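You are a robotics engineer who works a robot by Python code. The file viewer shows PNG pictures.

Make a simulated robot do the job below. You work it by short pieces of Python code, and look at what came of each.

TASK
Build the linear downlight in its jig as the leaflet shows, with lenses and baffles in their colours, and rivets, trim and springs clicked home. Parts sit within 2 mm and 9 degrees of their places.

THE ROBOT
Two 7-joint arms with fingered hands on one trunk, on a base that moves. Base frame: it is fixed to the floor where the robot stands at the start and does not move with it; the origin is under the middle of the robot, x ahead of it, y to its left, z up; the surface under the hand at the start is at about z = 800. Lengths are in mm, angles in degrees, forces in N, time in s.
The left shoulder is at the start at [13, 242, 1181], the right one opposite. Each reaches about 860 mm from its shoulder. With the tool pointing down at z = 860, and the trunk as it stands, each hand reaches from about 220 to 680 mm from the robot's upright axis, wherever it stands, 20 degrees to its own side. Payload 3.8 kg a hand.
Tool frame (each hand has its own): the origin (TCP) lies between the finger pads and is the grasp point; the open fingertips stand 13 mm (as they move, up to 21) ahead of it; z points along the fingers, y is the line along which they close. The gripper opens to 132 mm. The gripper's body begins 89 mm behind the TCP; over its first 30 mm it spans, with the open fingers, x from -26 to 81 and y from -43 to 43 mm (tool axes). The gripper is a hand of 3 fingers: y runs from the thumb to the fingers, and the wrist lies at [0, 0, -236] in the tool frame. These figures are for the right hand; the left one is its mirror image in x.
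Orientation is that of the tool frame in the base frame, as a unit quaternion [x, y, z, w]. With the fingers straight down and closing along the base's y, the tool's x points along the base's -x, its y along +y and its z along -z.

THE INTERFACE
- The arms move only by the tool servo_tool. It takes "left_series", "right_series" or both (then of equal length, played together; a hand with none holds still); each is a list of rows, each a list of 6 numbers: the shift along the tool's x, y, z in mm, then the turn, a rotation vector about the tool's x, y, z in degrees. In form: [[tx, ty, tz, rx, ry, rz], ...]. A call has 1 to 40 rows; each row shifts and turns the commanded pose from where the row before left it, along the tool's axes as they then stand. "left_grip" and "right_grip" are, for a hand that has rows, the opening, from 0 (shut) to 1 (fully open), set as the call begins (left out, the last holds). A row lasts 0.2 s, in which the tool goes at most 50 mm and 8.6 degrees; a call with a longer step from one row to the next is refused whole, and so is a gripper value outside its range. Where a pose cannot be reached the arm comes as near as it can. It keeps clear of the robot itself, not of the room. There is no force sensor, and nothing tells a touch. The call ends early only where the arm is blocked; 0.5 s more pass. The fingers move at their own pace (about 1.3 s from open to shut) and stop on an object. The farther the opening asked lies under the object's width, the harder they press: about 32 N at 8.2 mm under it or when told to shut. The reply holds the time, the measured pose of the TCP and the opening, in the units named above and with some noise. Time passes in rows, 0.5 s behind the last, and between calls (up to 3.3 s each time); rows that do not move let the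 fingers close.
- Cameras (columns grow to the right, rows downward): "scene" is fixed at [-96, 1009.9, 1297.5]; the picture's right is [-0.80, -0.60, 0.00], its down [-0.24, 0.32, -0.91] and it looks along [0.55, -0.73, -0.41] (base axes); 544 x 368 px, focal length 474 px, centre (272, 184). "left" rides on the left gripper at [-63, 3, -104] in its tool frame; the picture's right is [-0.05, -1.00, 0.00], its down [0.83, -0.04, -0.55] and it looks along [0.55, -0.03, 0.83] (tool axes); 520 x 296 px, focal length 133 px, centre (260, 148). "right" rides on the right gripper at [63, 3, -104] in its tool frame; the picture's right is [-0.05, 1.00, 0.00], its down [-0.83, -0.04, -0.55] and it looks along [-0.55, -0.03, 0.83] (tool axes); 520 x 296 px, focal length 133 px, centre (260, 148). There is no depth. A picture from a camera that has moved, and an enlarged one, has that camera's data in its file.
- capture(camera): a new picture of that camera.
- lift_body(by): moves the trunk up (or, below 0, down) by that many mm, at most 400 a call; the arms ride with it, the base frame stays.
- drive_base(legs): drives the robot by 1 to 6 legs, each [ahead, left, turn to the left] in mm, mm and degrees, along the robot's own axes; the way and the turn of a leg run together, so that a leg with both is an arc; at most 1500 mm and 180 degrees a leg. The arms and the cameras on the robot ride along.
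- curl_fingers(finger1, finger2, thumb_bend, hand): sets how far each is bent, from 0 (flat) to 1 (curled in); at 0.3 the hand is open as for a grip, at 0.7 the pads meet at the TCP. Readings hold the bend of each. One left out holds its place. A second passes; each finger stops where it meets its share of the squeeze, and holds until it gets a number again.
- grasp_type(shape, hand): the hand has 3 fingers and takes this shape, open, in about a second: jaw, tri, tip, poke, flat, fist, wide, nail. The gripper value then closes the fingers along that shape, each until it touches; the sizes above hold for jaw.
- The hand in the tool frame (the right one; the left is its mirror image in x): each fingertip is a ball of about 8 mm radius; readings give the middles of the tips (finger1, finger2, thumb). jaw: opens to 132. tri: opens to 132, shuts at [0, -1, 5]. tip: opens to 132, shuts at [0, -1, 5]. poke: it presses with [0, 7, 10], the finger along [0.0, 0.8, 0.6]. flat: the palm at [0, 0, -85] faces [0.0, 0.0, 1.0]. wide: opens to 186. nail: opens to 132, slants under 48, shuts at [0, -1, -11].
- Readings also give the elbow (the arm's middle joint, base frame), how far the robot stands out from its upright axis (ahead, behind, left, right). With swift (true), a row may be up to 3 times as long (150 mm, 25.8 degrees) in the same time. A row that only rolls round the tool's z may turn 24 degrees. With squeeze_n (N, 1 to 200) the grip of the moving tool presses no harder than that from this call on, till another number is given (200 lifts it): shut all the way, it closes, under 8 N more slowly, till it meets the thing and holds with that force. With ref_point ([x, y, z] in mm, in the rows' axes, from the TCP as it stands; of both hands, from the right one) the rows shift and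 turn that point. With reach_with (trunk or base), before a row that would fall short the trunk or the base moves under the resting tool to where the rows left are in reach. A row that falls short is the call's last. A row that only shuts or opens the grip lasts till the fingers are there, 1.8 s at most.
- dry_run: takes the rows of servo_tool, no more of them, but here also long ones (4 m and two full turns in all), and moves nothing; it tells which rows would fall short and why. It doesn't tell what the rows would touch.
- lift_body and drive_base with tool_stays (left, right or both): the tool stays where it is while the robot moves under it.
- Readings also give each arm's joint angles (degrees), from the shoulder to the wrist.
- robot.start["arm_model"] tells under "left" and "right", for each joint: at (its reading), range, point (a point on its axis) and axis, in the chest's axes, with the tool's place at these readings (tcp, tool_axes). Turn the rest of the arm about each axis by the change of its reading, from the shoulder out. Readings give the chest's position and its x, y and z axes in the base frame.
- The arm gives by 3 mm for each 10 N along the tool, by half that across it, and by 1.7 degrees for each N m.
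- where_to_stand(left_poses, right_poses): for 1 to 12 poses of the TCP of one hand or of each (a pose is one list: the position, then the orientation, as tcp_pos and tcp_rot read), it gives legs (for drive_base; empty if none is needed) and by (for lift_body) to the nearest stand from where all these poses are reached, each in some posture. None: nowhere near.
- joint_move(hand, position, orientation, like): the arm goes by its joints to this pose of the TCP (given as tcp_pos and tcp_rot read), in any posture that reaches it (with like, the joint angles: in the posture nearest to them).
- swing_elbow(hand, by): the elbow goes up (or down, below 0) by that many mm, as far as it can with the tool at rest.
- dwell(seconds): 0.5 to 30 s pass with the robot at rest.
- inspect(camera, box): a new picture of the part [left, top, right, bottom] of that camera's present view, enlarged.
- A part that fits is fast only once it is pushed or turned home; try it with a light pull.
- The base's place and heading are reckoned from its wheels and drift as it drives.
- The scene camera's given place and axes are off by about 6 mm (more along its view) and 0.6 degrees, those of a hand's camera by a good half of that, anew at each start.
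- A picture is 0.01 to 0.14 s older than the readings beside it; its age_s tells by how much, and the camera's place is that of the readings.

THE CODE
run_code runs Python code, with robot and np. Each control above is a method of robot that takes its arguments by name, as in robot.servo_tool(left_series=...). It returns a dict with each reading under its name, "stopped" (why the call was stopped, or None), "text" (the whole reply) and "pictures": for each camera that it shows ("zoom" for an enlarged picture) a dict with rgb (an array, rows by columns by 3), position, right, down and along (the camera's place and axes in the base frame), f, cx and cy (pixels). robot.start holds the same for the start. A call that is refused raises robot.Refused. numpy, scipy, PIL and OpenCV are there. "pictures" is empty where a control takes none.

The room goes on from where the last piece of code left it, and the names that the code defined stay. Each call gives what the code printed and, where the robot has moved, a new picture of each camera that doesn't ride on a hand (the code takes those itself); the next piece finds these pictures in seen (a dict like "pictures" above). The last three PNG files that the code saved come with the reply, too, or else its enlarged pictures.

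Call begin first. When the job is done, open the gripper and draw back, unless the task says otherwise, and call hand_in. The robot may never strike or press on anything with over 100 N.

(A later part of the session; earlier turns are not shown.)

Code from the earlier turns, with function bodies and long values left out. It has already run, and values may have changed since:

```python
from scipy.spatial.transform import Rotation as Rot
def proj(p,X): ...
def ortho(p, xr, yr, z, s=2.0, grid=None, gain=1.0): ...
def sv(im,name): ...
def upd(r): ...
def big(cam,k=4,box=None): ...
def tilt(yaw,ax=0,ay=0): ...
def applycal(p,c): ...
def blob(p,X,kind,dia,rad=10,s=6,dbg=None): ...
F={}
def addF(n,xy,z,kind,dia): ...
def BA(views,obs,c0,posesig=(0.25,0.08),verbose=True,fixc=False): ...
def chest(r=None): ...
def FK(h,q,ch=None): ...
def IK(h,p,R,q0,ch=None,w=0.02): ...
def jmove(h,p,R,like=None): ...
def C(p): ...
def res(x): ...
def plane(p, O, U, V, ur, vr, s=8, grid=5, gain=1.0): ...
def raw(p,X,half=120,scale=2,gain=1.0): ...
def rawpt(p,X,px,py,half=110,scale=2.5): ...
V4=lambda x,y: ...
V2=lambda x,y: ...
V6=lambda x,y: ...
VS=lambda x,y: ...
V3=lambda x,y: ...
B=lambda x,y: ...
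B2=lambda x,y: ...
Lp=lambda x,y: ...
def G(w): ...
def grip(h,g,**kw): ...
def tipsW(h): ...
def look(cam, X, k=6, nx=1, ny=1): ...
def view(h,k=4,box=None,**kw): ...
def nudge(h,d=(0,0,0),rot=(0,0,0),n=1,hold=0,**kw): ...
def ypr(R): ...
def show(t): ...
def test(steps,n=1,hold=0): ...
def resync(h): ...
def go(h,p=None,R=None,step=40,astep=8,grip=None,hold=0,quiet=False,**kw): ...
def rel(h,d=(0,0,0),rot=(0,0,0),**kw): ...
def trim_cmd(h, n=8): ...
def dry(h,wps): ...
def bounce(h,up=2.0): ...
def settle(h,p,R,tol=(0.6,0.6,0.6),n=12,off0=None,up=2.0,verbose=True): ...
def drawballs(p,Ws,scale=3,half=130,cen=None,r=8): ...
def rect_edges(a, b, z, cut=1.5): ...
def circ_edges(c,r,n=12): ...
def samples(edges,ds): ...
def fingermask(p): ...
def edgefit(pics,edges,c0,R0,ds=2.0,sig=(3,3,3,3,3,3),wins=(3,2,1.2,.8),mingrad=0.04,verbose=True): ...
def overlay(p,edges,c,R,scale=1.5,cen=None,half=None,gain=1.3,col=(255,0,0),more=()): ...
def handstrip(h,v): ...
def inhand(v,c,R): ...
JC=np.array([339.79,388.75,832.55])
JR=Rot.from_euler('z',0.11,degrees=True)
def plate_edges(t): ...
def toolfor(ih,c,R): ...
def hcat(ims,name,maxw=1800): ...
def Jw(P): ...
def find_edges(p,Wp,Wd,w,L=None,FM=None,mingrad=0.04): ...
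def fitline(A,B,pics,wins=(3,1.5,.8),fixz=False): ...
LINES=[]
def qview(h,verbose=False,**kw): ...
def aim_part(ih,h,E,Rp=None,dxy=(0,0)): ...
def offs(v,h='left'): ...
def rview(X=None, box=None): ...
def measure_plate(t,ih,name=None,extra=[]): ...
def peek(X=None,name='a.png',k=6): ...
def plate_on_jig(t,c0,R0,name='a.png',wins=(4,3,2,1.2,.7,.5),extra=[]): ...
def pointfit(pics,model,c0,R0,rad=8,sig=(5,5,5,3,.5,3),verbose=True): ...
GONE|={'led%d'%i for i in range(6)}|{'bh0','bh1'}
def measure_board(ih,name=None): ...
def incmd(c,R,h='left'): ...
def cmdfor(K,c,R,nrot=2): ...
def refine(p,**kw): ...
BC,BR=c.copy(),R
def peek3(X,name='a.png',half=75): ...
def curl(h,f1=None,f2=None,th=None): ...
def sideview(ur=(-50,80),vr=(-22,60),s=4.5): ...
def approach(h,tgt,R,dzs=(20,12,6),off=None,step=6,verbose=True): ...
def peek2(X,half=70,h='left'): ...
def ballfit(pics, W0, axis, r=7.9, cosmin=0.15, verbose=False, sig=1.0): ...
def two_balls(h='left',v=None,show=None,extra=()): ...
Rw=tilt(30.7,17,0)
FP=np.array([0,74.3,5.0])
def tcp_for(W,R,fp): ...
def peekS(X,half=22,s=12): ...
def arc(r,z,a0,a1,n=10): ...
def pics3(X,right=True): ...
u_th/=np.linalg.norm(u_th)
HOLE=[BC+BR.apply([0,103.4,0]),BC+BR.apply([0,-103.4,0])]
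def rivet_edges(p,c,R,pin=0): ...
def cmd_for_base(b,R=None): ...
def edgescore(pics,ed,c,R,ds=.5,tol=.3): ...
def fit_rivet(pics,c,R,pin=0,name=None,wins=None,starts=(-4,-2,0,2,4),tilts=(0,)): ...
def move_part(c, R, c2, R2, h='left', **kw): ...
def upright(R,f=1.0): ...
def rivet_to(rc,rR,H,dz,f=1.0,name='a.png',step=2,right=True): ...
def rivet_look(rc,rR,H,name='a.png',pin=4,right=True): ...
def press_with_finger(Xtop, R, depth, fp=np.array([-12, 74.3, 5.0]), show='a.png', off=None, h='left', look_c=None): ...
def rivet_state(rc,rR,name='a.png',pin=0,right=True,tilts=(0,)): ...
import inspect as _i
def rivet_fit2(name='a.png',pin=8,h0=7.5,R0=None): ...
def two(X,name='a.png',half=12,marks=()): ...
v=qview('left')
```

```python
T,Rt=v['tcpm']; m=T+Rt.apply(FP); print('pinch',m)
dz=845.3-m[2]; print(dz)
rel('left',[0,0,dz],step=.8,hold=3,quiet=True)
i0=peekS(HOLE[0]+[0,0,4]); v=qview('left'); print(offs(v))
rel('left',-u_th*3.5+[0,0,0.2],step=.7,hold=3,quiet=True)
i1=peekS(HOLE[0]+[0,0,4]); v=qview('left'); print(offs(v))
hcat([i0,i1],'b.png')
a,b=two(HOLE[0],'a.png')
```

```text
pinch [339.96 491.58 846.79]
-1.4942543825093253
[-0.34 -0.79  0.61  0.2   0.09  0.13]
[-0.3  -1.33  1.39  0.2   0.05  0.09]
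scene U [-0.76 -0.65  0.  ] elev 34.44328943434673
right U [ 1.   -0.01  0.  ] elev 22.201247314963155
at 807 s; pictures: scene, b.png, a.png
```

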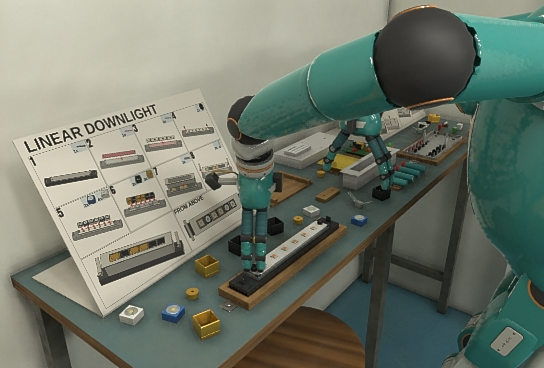

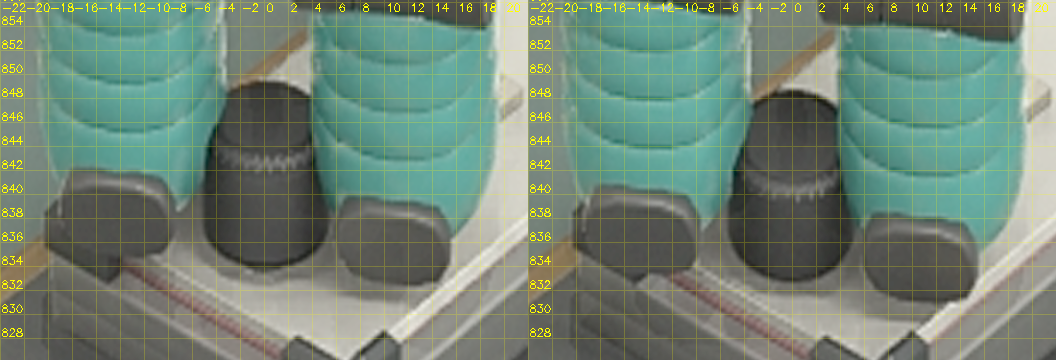

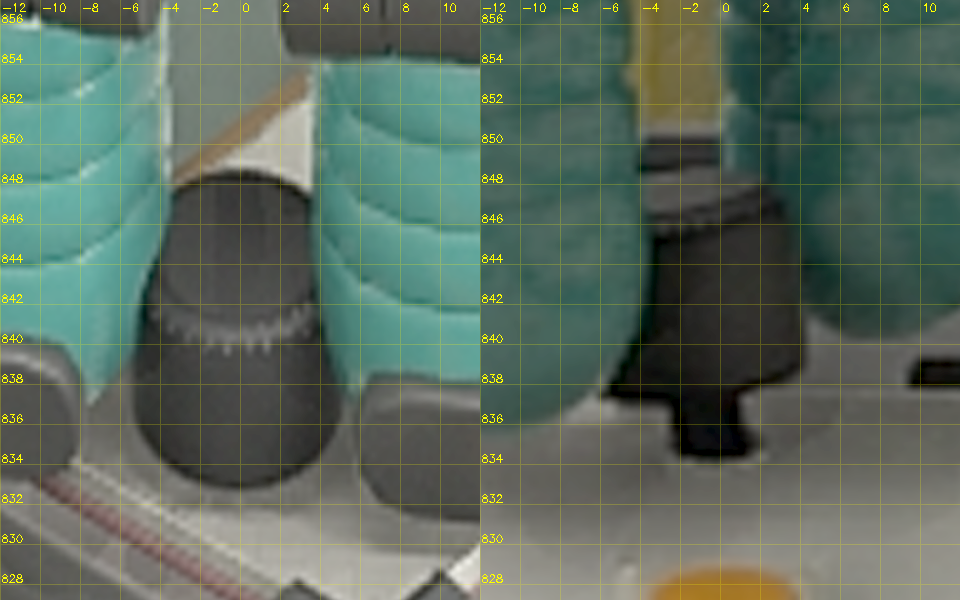

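```python
rel('left',u_th*3.3+[0,0,-0.2],step=.7,hold=2,quiet=True)
r=robot.dwell(seconds=0.5); print(r['text'])
for f1,f2 in ((.3,.3),(.32,.28),(.34,.26),(.36,.24)):
    r=robot.curl_fingers(finger1=f1,finger2=f2,hand='right'); upd(r)
    print(f1,f2,{k:v for k,v in r.items() if 'right' in k and ('tip' in k or 'bend' in k or 'finger' in k)})
grip('right',1.0)
a,b=two(HOLE[0],'a.png')
```

```text
time: 809.3
left_tcp_pos: [374.6, 433.1, 871.1]
left_tcp_rot: [-0.263, 0.954, -0.141, 0.039]
left_finger_gap: 131.6
left_shape: jaw
left_bend: [0.3, 0.3, 0.3]
left_fingertips: [[-12.6, 73.6, 4.6], [11.8, 74.2, 5.6], [0.1, -75.1, 4.2]]
left_joint angles: [31.8, 98.0, -45.9, 106.5, -74.7, 53.3, -45.4]
left_elbow: [74.2, 556.2, 1217.8]
right_tcp_pos: [337.9, 146.8, 899.0]
right_tcp_rot: [-0.706, 0.708, 0.0, 0.0]
right_finger_gap: 132.0
right_shape: jaw
right_bend: [0.3, 0.3, 0.29]
right_fingertips: [[12.5, 74.2, 4.6], [-11.5, 74.8, 5.9], [-0.6, -75.4, 5.5]]
right_joint angles: [87.7, 6.0, -70.6, 84.6, 77.0, -92.9, -85.9]
right_elbow: [334.1, -149.9, 1127.1]
trunk travel left (down, up): [-480.0, 2.0]
robot x, y, heading: [2.6, -0.3, -0.0]
stands out: [435.0, 280.0, 625.0, 313.0]
chest position: [-16.3, -0.2, 1182.7]
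chest axes: [[0.9917, 0.0, -0.1289], [0.0, 1.0, 0.0], [0.1289, 0.0, 0.9917]]
0.3 0.3 {'right_finger_gap': 134.1, 'right_bend': [0.3, 0.3, 0.29], 'right_fingertips': [[12.5, 74.2, 4.6], [-11.5, 74.8, 5.9], [-0.6, -75.4, 5.5]]}
0.32 0.28 {'right_finger_gap': 131.4, 'right_bend': [0.32, 0.28, 0.29], 'right_fingertips': [[12.0, 71.0, 5.3], [-11.6, 75.5, 5.6], [-0.6, -75.4, 5.5]]}
0.34 0.26 {'right_finger_gap': 128.3, 'right_bend': [0.34, 0.26, 0.29], 'right_fingertips': [[12.9, 68.0, 5.0], [-12.7, 77.9, 4.3], [-0.6, -75.4, 5.5]]}
0.36 0.24 {'right_finger_gap': 124.0, 'right_bend': [0.36, 0.24, 0.29], 'right_fingertips': [[11.3, 64.2, 5.5], [-12.9, 80.8, 2.7], [-0.6, -75.4, 5.5]]}
scene U [-0.76 -0.65  0.  ] elev 34.44328943434673
right U [ 1.   -0.01  0.  ] elev 22.207127131950454
at 814 s; pictures: scene, a.png
```

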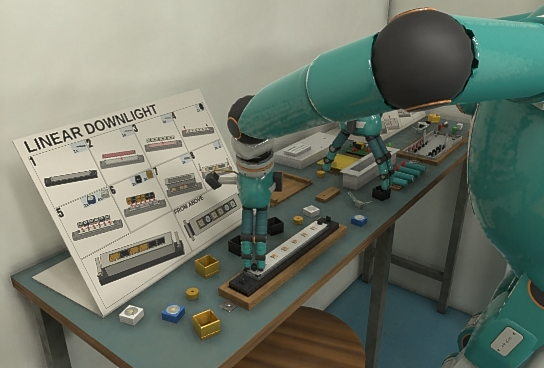

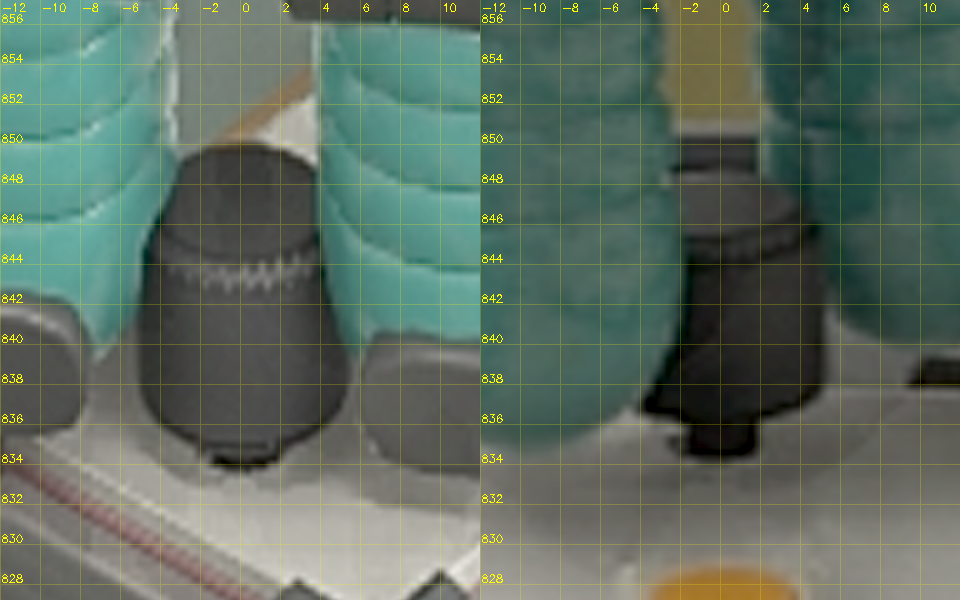

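```python
ims=[]
for f1,f2 in ((.28,.312),(.26,.325),(.24,.338),(.22,.35)):
    r=curl('left',f1,f2); print(r['left_fingertips']); ims.append(peekS(HOLE[0]+[0,0,4],s=10))
hcat(ims,'b.png')
a,b=two(HOLE[0],'a.png')
```

```text
[[-11.4, 72.8, 5.4], [11.2, 76.3, 5.4], [0.1, -75.1, 4.2]]
[[-12.4, 80.0, 2.1], [11.3, 72.2, 4.7], [0.1, -75.1, 4.2]]
[[-12.2, 80.9, 2.7], [11.9, 69.3, 5.9], [0.1, -75.1, 4.2]]
[[-12.3, 82.0, 2.9], [12.2, 65.0, 4.7], [0.1, -75.1, 4.2]]
scene U [-0.76 -0.65  0.  ] elev 34.44328943434673
right U [ 1.   -0.01  0.  ] elev 22.196783794890635
at 819 s; pictures: scene, b.png, a.png
```

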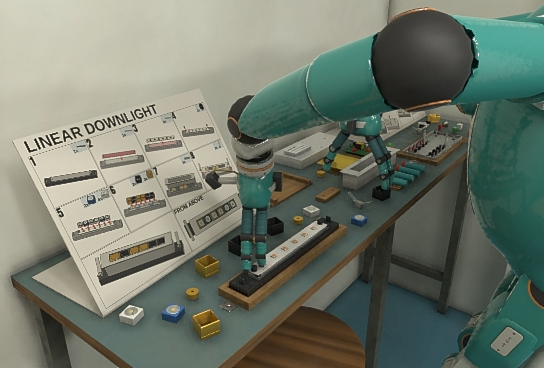

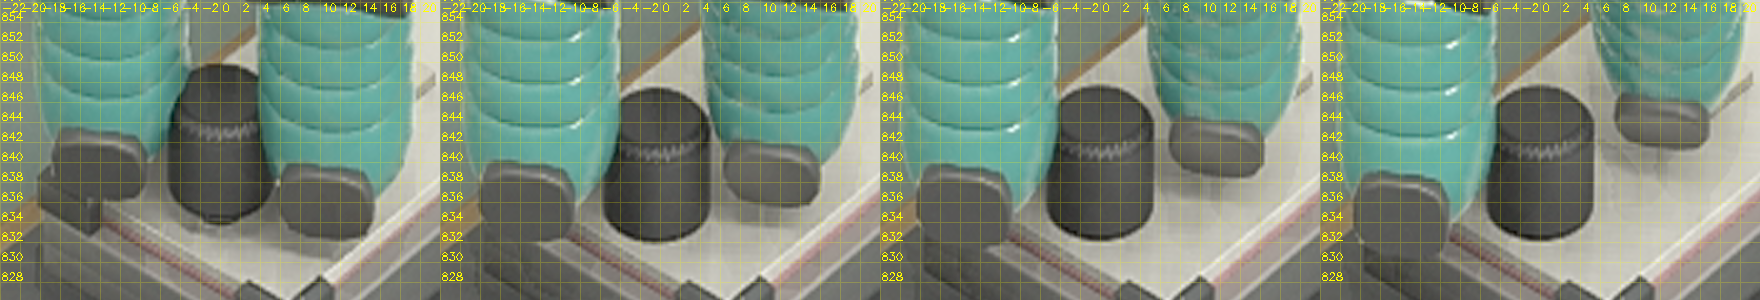

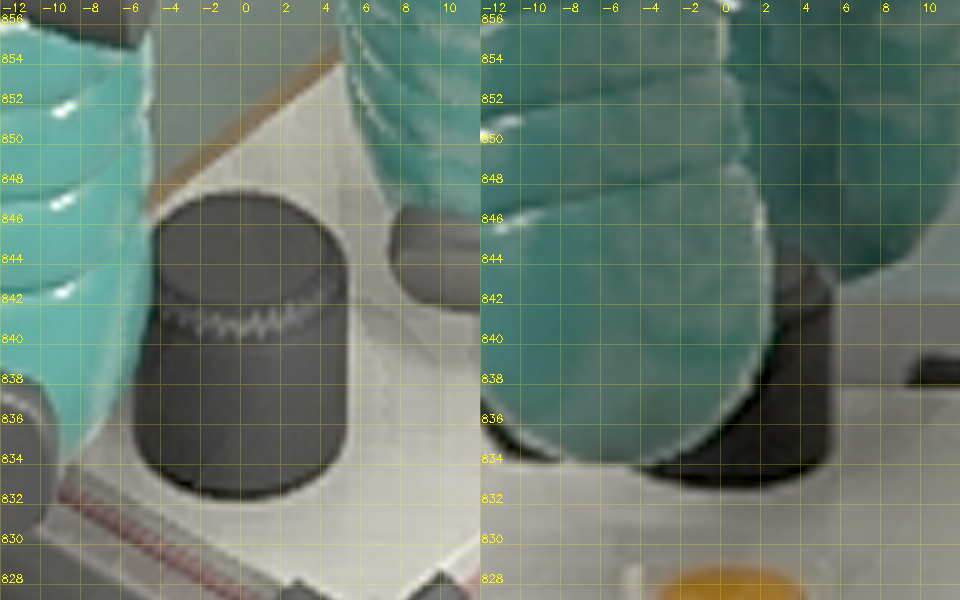

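```python
rel('left',[0,0,22],step=3,hold=1,quiet=True)
grip('left',1.0); rel('left',[0,0,0],hold=2,quiet=True)
P,v=pics3(HOLE[0]+[0,0,4]); c0,R0=fit_rivet(P[:1]+P[2:],HOLE[0].copy(),Rot.identity(),0,'c.png',starts=(0,)); print(offs(v))
press_with_finger(HOLE[0]+[0,0,9],Rw,9,off=offs(v)[:3],show='b.png',look_c=HOLE[0]+[0,0,4])
a,b=two(HOLE[0],'a.png')
```

```text
rivet base [339.83 491.73 835.39] axis [ 0.01 -0.03  1.  ] tilt 1.6 score [84. 90.]
[-0.27 -1.1   0.84  0.2   0.07  0.15]
press 4.5 [-0.33  0.14  1.52  0.53  0.14  0.  ]
press 9 [0.41 0.12 4.08 1.22 0.22 0.24]
scene U [-0.76 -0.65  0.  ] elev 34.44328943434673
right U [ 1.   -0.01  0.  ] elev 22.20971753730818
at 834 s; pictures: scene, c.png, b.png, a.png
```

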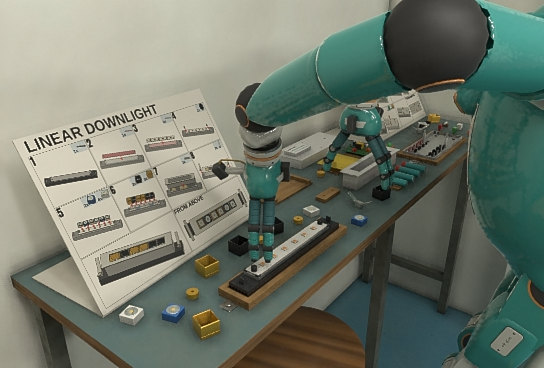

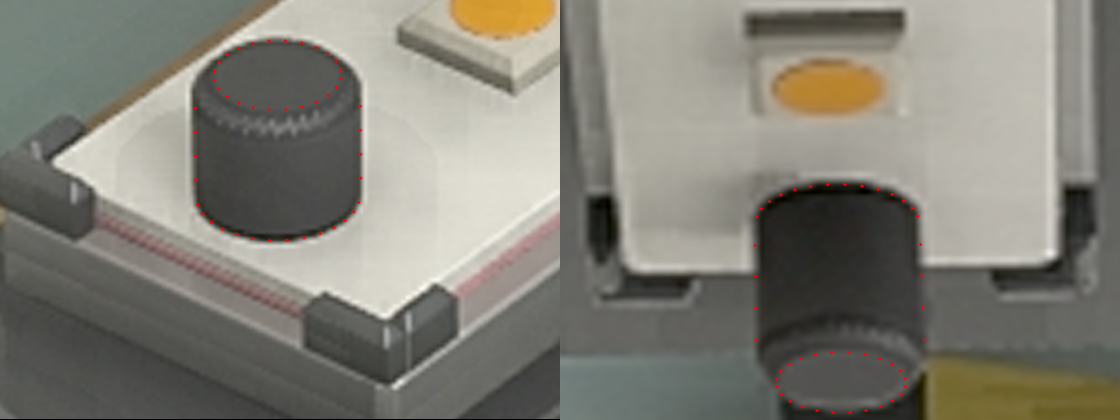

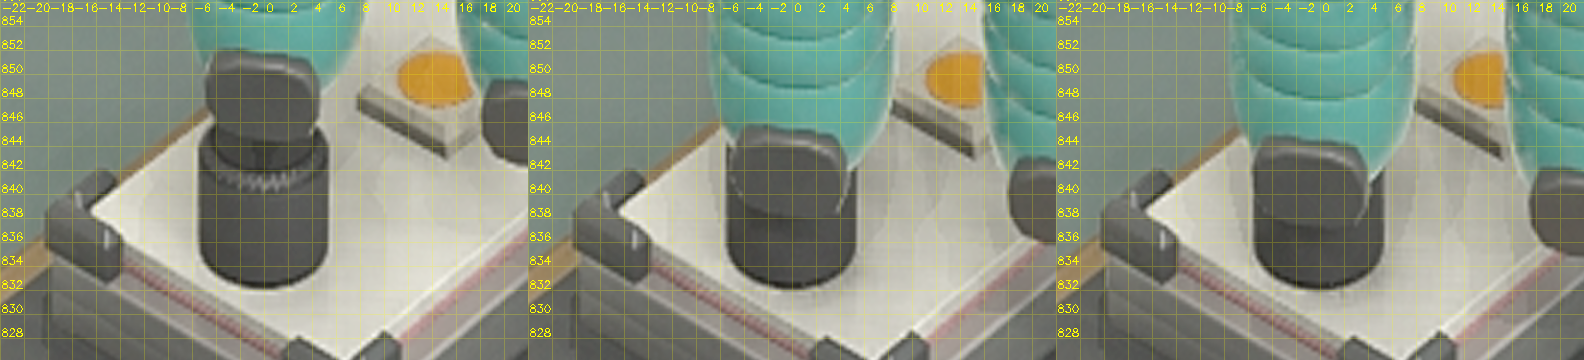

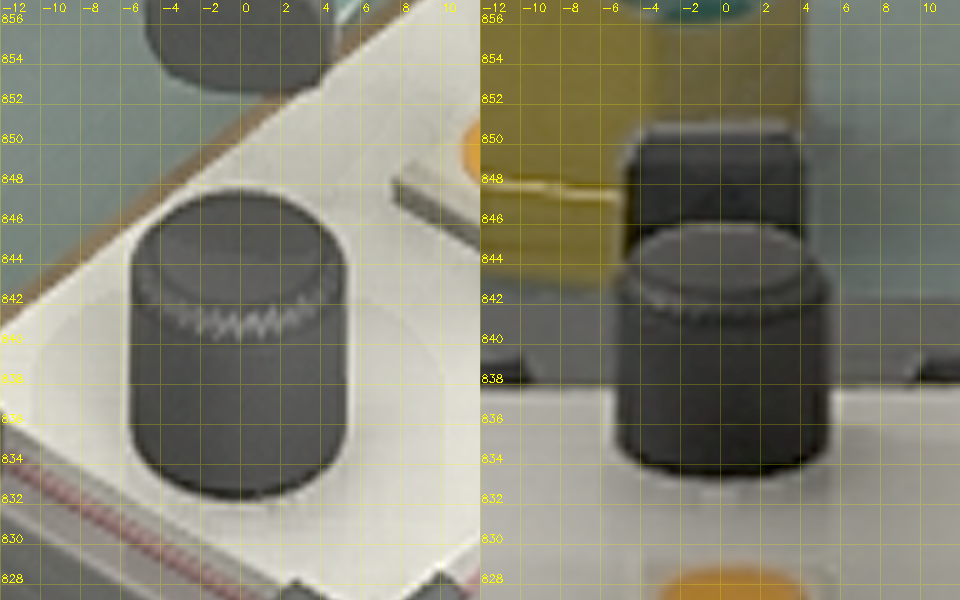

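```python
v=qview('left'); o=offs(v)[:3]
press_with_finger(HOLE[0]+[0,0,9],Rw,14,off=o,show=None,look_c=HOLE[0]+[0,0,4])
v=qview('left'); o=offs(v)[:3]; print(o)
ux=np.array([0.86,0.51,0]); fp1=np.array([-12,74.3,5.0]); ims=[]
W=HOLE[0]+[0,0,10.8]
go('left',tcp_for(W-ux*16+[0,0,15],Rw,fp1)-o,Rw,step=6,quiet=True)
go('left',tcp_for(W-ux*16,Rw,fp1)-o,Rw,step=3,hold=3,quiet=True); ims.append(peekS(HOLE[0]+[0,0,4]))
for d in (11,8.5):
    go('left',tcp_for(W-ux*d,Rw,fp1)-o,Rw,step=1,hold=3,quiet=True); ims.append(peekS(HOLE[0]+[0,0,4])); print(offs(qview('left')))
hcat(ims,'b.png')
go('left',tcp_for(W-ux*16,Rw,fp1)-o,Rw,step=2,quiet=True)
rel('left',[0,0,30],step=8,hold=2,quiet=True)
```

```text
press 7.0 [0.14 0.59 3.18 0.87 0.22 0.1 ]
press 14 [0.67 0.96 7.87 2.05 0.38 0.24]
[-0.99 -1.38  1.84]
[-1.19 -0.87  1.72  0.27  0.04  0.21]
[-1.72 -1.67  2.04  0.18  0.12  0.44]
at 855 s; pictures: scene, b.png
```

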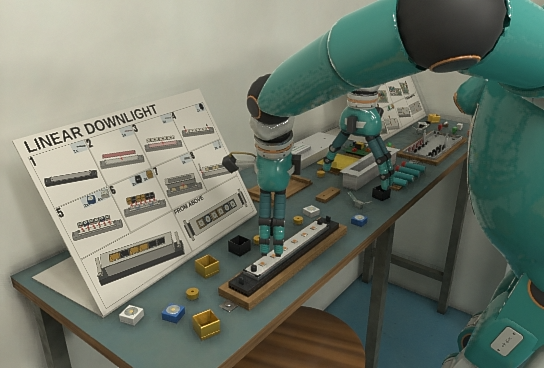

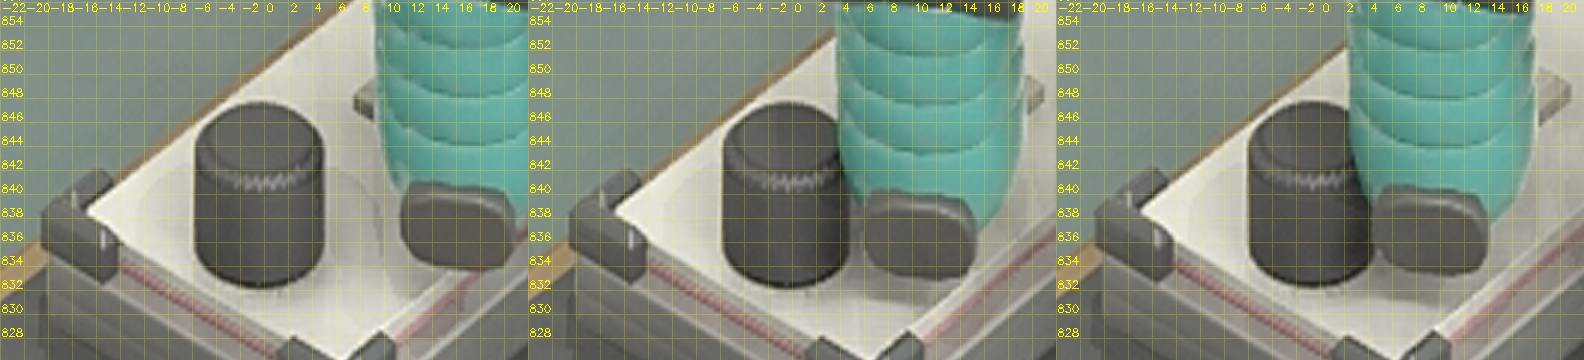

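```python
go('right',(350,-130,960),tilt(90),step=40,quiet=True)
go('left',(400,480,960),tilt(90),step=30,hold=2)
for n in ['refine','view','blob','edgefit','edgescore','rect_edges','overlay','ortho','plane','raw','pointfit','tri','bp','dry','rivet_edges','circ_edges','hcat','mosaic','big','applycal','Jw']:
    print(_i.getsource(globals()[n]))
print({k:np.round(v,2) for k,v in F.items()}); print(GONE); print(LINES if len(str(LINES))<3000 else list(LINES))
```

```text
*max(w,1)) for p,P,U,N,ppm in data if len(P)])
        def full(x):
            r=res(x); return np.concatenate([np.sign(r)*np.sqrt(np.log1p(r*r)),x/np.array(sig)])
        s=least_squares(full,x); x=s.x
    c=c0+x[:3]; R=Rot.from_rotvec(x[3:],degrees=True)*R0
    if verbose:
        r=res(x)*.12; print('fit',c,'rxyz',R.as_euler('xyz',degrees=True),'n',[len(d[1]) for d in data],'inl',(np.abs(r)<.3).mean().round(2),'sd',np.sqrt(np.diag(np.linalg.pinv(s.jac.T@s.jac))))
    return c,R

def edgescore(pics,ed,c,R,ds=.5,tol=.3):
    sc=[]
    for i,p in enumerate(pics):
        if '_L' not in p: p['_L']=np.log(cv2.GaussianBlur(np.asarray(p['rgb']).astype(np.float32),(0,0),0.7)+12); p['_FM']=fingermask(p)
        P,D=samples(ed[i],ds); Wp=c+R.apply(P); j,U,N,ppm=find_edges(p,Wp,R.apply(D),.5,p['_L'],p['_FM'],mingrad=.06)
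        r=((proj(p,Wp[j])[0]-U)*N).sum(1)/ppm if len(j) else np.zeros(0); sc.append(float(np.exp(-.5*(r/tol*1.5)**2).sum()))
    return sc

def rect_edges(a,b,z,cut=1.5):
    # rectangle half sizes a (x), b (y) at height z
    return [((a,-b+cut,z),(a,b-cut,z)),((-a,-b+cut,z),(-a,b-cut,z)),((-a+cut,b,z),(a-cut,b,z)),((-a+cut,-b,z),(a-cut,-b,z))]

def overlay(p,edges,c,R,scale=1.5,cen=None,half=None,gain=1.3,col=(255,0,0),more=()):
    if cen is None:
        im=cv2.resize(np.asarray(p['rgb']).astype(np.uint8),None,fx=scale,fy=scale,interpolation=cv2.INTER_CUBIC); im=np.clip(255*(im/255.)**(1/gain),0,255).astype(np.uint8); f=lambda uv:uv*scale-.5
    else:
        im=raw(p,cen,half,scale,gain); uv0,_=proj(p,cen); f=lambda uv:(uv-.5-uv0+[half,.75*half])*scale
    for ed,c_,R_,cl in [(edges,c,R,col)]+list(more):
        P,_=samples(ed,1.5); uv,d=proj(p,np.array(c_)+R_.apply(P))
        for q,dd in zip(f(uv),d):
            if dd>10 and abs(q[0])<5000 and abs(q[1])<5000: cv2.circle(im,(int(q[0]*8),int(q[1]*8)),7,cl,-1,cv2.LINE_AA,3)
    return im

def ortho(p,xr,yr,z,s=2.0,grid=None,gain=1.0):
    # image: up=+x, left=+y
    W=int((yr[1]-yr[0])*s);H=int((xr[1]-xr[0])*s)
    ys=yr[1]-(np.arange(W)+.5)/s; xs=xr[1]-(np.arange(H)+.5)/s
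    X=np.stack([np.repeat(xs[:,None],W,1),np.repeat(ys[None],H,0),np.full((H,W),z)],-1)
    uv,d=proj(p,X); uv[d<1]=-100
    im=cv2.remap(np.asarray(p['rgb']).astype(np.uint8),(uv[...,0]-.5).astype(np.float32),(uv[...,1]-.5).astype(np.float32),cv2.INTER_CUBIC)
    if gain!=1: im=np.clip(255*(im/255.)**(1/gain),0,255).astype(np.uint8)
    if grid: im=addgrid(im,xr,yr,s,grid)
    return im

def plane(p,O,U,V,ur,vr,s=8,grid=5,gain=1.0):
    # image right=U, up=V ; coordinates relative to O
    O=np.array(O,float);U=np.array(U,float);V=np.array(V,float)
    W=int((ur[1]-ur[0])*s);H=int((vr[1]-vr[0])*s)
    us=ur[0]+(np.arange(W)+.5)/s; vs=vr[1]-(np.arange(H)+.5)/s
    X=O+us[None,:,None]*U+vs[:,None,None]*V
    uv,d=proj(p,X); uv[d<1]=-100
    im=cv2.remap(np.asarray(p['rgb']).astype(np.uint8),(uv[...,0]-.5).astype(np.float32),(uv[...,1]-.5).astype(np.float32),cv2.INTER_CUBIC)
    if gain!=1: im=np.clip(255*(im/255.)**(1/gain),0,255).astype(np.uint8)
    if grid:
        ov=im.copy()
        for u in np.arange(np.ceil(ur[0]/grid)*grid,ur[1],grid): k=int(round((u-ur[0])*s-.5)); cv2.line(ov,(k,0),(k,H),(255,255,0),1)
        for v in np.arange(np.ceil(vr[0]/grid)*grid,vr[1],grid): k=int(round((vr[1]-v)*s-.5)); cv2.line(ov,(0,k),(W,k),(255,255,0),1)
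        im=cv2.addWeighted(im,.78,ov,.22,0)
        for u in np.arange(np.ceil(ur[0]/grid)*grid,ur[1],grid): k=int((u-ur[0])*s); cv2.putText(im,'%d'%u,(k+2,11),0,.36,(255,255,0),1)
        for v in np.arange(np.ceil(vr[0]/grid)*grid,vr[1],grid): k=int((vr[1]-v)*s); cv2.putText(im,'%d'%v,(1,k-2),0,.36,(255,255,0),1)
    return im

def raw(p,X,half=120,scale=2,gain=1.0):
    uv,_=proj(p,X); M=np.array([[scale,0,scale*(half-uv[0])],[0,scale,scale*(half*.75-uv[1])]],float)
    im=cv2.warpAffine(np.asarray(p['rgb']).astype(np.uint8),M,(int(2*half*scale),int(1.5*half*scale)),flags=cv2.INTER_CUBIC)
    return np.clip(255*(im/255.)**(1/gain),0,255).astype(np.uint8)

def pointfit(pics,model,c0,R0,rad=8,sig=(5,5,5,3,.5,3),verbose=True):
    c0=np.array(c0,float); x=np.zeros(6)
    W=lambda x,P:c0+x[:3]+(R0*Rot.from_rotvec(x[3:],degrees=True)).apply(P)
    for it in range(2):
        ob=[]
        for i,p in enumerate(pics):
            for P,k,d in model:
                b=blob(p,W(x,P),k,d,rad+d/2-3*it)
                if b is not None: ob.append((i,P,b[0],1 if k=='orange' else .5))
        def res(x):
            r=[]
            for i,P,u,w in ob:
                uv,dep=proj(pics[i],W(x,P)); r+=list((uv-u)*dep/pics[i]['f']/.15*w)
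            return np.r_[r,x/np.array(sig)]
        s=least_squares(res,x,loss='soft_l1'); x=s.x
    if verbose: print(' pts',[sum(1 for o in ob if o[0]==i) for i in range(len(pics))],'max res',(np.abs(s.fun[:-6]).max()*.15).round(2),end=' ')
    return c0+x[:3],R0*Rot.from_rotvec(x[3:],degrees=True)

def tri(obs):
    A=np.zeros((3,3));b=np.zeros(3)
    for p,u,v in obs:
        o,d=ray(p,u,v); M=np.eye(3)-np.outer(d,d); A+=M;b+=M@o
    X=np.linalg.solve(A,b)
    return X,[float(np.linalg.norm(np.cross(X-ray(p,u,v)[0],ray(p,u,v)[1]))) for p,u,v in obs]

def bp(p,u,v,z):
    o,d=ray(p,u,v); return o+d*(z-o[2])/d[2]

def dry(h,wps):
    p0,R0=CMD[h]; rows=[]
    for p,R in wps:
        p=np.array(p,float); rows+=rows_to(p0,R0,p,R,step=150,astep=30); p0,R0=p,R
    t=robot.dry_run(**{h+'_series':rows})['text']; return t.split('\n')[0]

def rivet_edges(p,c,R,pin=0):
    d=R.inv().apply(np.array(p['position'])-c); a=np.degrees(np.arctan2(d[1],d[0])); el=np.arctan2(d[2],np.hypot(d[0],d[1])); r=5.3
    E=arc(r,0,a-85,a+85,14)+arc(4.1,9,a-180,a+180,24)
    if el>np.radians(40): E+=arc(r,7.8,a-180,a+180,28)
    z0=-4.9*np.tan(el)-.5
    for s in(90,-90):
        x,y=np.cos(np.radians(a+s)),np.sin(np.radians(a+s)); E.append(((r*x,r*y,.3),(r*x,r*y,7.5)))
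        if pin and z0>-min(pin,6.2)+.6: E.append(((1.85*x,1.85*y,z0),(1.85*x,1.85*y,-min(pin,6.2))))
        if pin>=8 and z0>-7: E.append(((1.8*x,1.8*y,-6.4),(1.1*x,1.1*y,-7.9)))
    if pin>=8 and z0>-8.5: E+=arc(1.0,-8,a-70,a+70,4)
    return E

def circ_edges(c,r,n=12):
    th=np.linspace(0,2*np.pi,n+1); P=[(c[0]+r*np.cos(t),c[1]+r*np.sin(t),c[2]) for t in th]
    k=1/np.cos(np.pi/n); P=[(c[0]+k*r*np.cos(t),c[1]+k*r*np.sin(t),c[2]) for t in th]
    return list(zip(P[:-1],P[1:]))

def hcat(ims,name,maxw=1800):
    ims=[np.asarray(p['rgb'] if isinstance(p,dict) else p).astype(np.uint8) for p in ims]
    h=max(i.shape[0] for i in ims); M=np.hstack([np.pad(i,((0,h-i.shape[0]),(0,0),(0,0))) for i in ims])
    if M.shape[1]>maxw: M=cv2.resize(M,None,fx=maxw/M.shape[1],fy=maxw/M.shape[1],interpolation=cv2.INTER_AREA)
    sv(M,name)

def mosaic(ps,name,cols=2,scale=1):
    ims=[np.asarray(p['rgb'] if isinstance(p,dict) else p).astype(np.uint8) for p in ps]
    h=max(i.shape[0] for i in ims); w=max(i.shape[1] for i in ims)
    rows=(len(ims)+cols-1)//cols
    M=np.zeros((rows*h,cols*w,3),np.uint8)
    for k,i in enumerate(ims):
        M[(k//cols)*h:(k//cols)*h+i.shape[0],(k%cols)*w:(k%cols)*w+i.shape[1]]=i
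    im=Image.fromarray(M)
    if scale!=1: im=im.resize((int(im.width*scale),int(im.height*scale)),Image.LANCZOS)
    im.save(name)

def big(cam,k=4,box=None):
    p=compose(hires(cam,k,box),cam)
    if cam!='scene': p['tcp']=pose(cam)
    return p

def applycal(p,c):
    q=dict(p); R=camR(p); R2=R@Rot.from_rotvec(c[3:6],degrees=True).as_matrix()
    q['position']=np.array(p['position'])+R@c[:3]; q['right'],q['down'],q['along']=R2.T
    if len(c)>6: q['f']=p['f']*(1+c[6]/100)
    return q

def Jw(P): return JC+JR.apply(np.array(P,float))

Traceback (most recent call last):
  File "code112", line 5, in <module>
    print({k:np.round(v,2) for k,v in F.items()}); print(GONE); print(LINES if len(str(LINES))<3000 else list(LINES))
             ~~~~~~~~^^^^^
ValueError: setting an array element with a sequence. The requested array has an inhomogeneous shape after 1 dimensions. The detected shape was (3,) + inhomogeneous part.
at 859 s; pictures: scene
```

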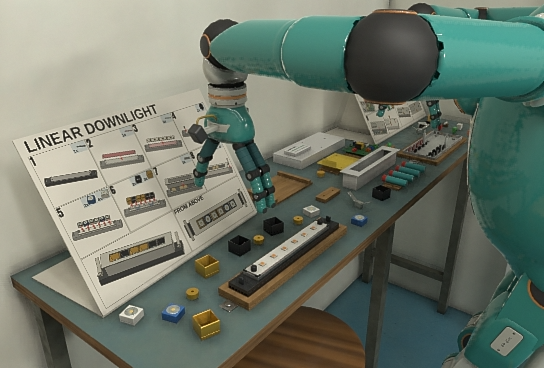

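```python
S2=C(big('scene',6,[90,170,408,368])); sv(S2['rgb'][:, :1900],'a.png')
```

```text
at 859 s; pictures: a.png
```

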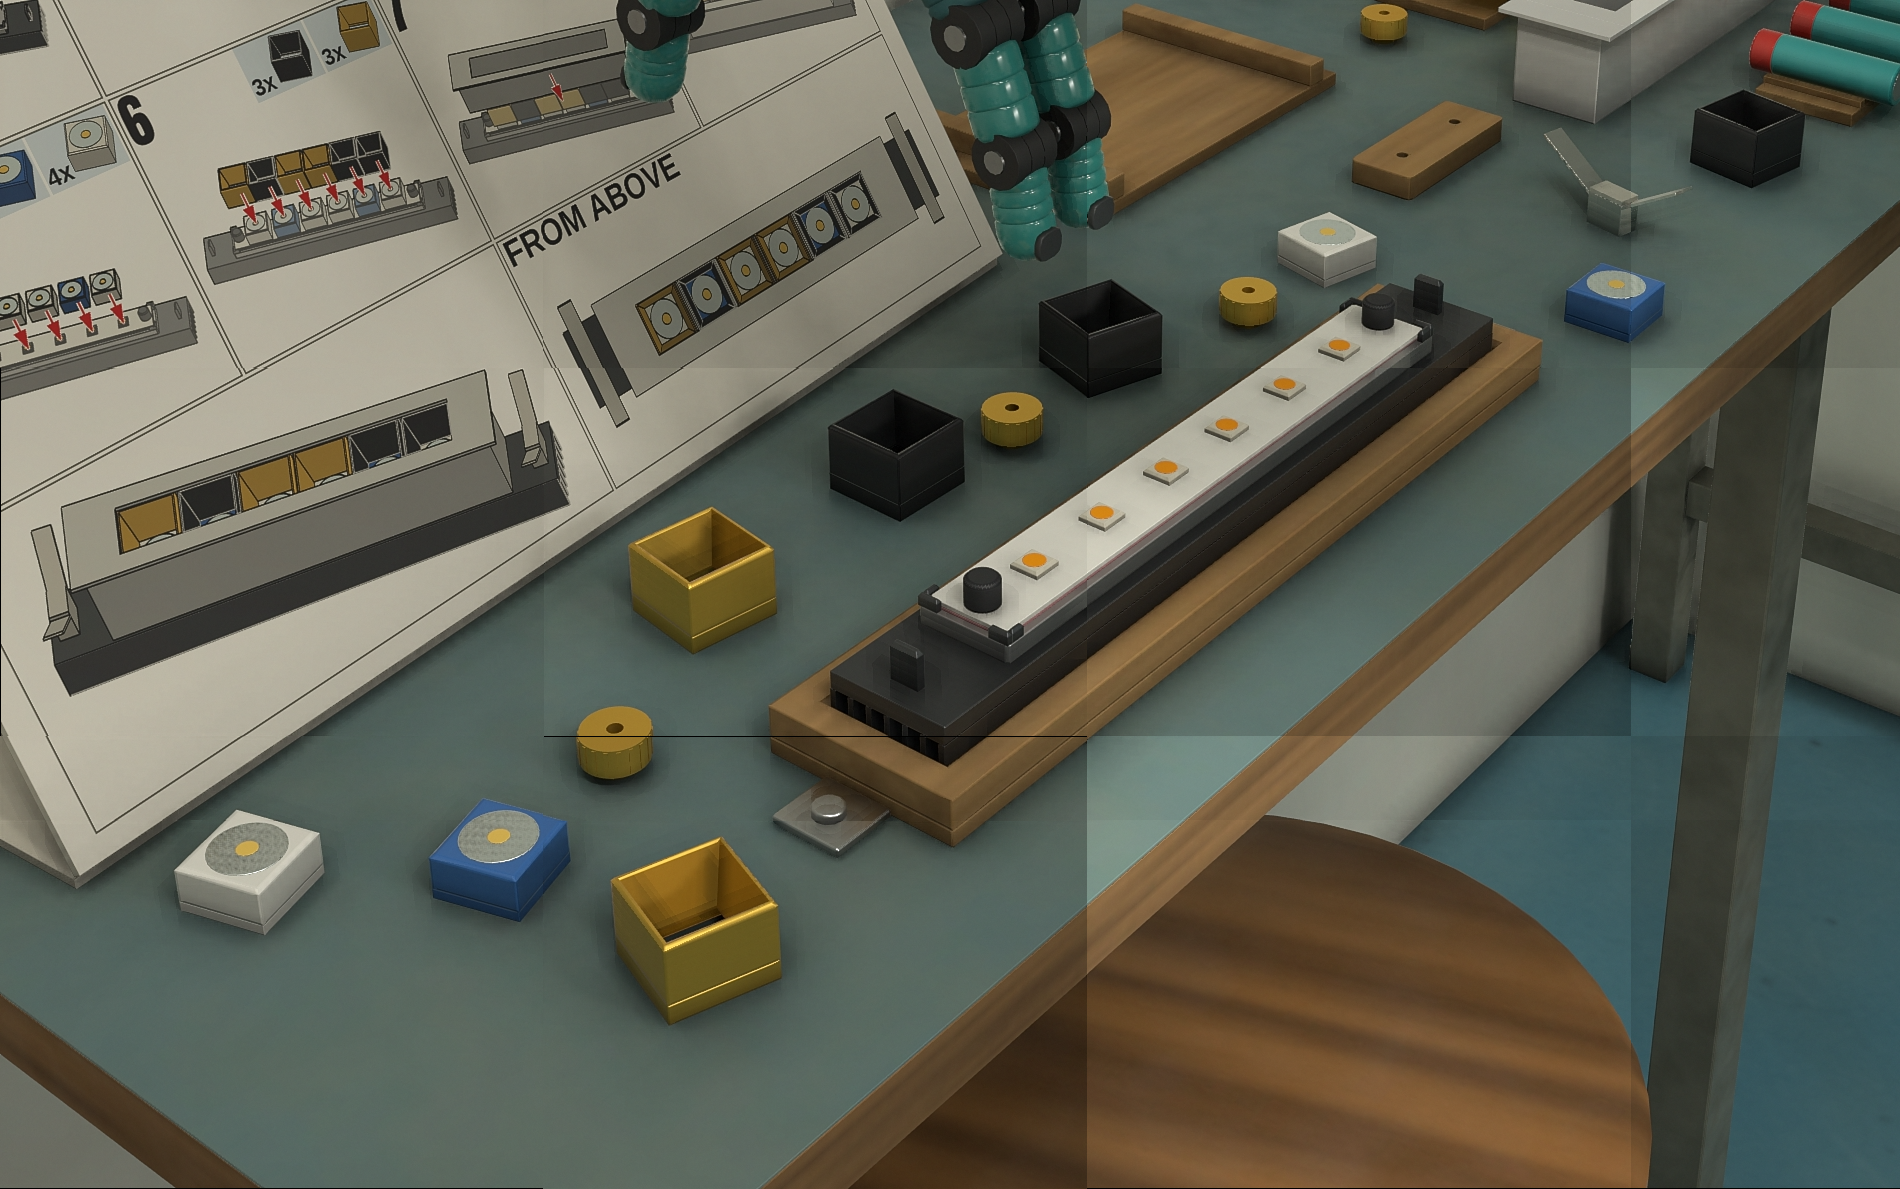

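```python
for k in ['L0','L1','L2','L3','L4','L5','nut1','nut2','nut3','lw0','lb0','lw1','lb1']:
    b=blob(S2,*F[k]); print(k,None if b is None else (b[1]-F[k][0]).round(2))
print(dry('left',[((415,620,900),tilt(90))]))
go('left',(415,620,900),tilt(90),step=30,hold=2)
V1=view('left',5,[0,0,520,237],verbose=True)
hcat([ortho(V1,(370,470),(600,700),814.3,6,10,1.3),ortho(S2,(370,470),(600,700),814.3,6,10,1.3)],'a.png')
```

```text
L0 [0.64 0.05 0.  ]
L1 [0.54 0.18 0.  ]
L2 [0.36 0.26 0.  ]
L3 [0.18 0.34 0.  ]
L4 [-0.    0.41  0.  ]
L5 [-0.1  0.4  0. ]
nut1 [ 0.03 -0.02  0.  ]
nut2 [-0.16 -0.05  0.  ]
nut3 [-0.   -0.31  0.  ]
lw0 [ 0.05 -0.05  0.  ]
lb0 [-0.02 -0.02  0.  ]
lw1 [-0.    0.04  0.  ]
lb1 [-0.1   0.18  0.  ]
every row is in reach
refine ['nut2', 'nut3', 'lb0', 'lw0', 'L0', 'L1', 'L2'] 249 res 1.37 tcp shift [-0.78 -0.18  1.15] rot [-0.1   0.16  0.09]
at 861 s; pictures: scene, a.png
```

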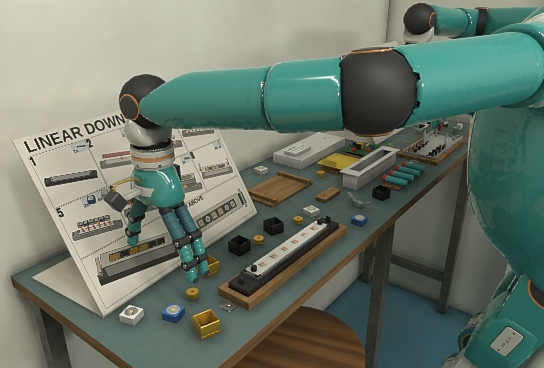

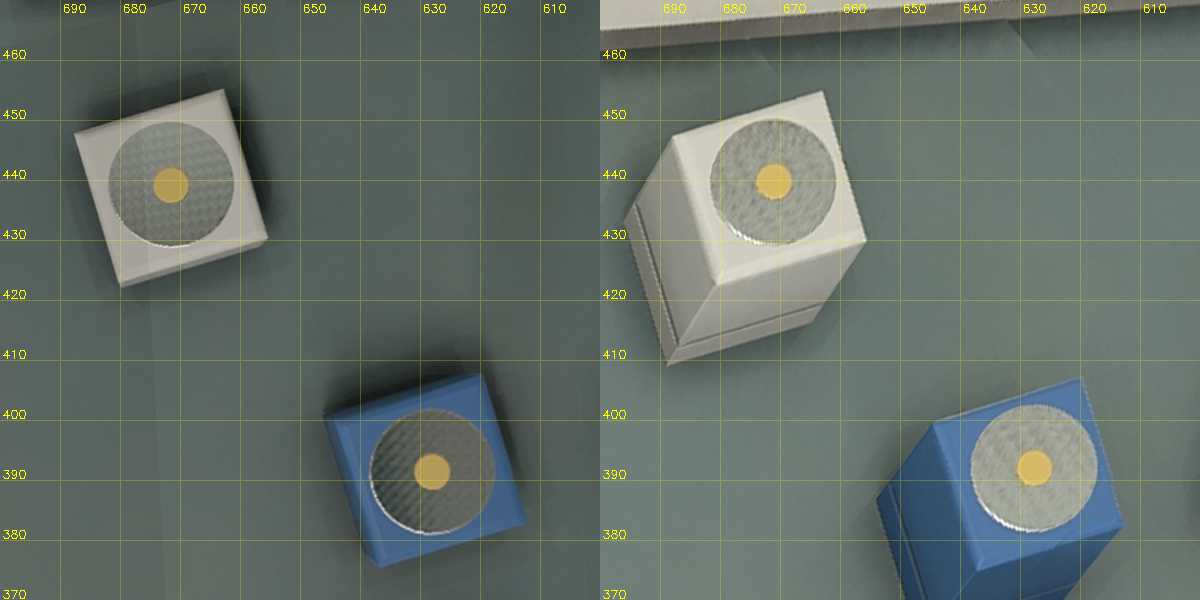

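```python
def resurvey(p,names=('L0','L1','L2','L3','L4','L5')):
    global JC,JR,BC,BR,HOLE
    A=[];B=[]
    for k in names:
        b=blob(p,*F[k])
        if b is not None: A.append(F[k][0]);B.append(b[1])
    A=np.array(A);B=np.array(B); ca=A.mean(0); cb=B.mean(0); a=A-ca;b=B-cb
    th=np.arctan2((a[:,0]*b[:,1]-a[:,1]*b[:,0]).sum(),(a[:,:2]*b[:,:2]).sum()); dR=Rot.from_rotvec([0,0,th]); f=lambda X:cb+dR.apply(np.array(X)-ca)
    print('shift',cb-ca,'deg',np.degrees(th))
    for k in ('L0','L1','L2','L3','L4','L5'): F[k][0]=f(F[k][0])
    JC=f(JC);JR=dR*JR;BC=f(BC);BR=dR*BR;HOLE=[f(h) for h in HOLE]
resurvey(S2); print(JC,JR.as_euler('xyz',degrees=True),BC,BR.as_euler('xyz',degrees=True))
def box_edges(p,c,R,a,b,H,r=.9,rv=.3,bottom=True,cut=1.2,z0=0):
    o_=R.inv().apply(np.array(p['position'])-c); E=[]
    N=[np.array(n,float) for n in ((1,0,0),(0,1,0),(-1,0,0),(0,-1,0))]; hs=[a,b,a,b]; vis=[o_@N[i]>hs[i] for i in range(4)]; Z=np.array([0,0,1.])
    for i in range(4):
        n=N[i]; t=N[(i+1)%4]; L=hs[(i+1)%4]-cut
        if not vis[i]:
            m=n*(hs[i]-r)+Z*(H-r); d=o_-m; d-=t*(d@t); d/=np.linalg.norm(d); s=np.cross(d,t); s*=np.sign(s@(n+Z))
            E.append((m+r*s-t*L,m+r*s+t*L))
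        elif bottom: E.append((n*hs[i]-t*L+Z*z0,n*hs[i]+t*L+Z*z0))
        if vis[i]!=vis[(i+1)%4]:
            m=n*(hs[i]-rv)+t*(hs[(i+1)%4]-rv); d=o_-m; d[2]=0; d/=np.linalg.norm(d); s=np.cross(d,Z); s*=np.sign(s@m)
            E.append((m+rv*s+Z*(z0+.7),m+rv*s+Z*(H-1.5)))
    return E
LD=dict(a=13,H=13.4,zd=14.3,rd=10.4)
def lens_edges(p,c,R,bottom=True,**kw):
    d=dict(LD); d.update(kw)
    return box_edges(p,c,R,d['a'],d['a'],d['H'],bottom=bottom)+circ_edges((0,0,d['zd']),2.9,12)+circ_edges((0,0,d['zd']-.3),d['rd'],32)
def fitpart(P,c,R,efun,sig=(2,2,2,3,3,4),wins=((2,1.2),(.8,.5),(.5,.4)),ds=1.0,**kw):
    c=np.array(c,float)
    for w in wins:
        ed={i:efun(p,c,R,**kw) for i,p in enumerate(P)}
        c,R=edgefit(P,ed,c,R,ds=ds,sig=sig,wins=w,verbose=False,mingrad=.03)
    return c,R,ed,edgescore(P,ed,c,R,ds=ds)
def showfit(P,ed,c,R,name='a.png',hmm=30,up=7,px=290,gain=1.4):
    ims=[]
    for i,p in enumerate(P):
        half=hmm*p['f']/proj(p,c)[1]; ims.append(overlay(p,ed[i],c,R,px/half,cen=c+[0,0,up],half=half,gain=gain))
    if name: hcat(ims,name)
    return ims
Rz=lambda a:Rot.from_rotvec([0,0,a],degrees=True)
eul=lambda R:R.as_euler('xyz',degrees=True)
for k,nm in (('lw0','a.png'),('lb0','b.png')):
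    for a,H in ((13,13.4),(13,13),(13,13.8),(12.8,13.4),(13.2,13.4)):
        c,R,ed,sc=fitpart([S2,V1],F[k][0]-[0,0,14.3],Rz(16.5),lens_edges,a=a,H=H); print(k,a,H,c,eul(R),np.round(sc))
    c,R,ed,sc=fitpart([S2,V1],F[k][0]-[0,0,14.3],Rz(16.5),lens_edges); showfit([S2,V1],ed,c,R,nm,px=400)
```

```text
shift [0.27 0.27 0.  ] deg -0.2841348257575157
[340.06 389.02 832.55] [ 0.    0.   -0.17] [340.15 388.99 835.22] [ 0.02 -0.   -0.06]
lw0 13 13.4 [439.08 671.43 801.06] [-0.25  0.1  16.31] [157. 153.]
lw0 13 13 [439.15 671.25 801.24] [-1.33 -0.14 16.48] [129. 140.]
lw0 13 13.8 [439.05 671.47 800.82] [ 0.17  0.57 16.34] [158. 161.]
lw0 12.8 13.4 [438.91 671.16 800.95] [-1.08  1.23 14.97] [125. 113.]
lw0 13.2 13.4 [439.29 671.39 800.76] [-0.33 -0.4  16.73] [144. 173.]
lb0 13 13.4 [391.51 628.08 801.06] [-0.67 -0.85 17.05] [154. 145.]
lb0 13 13 [391.45 628.05 801.05] [-0.83 -0.72 17.16] [158. 137.]
lb0 13 13.8 [391.47 628.07 800.92] [-0.29 -0.29 16.94] [148. 154.]
lb0 12.8 13.4 [391.44 628.22 800.95] [-0.27 -1.01 17.29] [159. 116.]
lb0 13.2 13.4 [391.35 627.91 801.02] [-0.56  1.14 16.51] [130. 148.]
at 861 s; pictures: a.png, b.png
```

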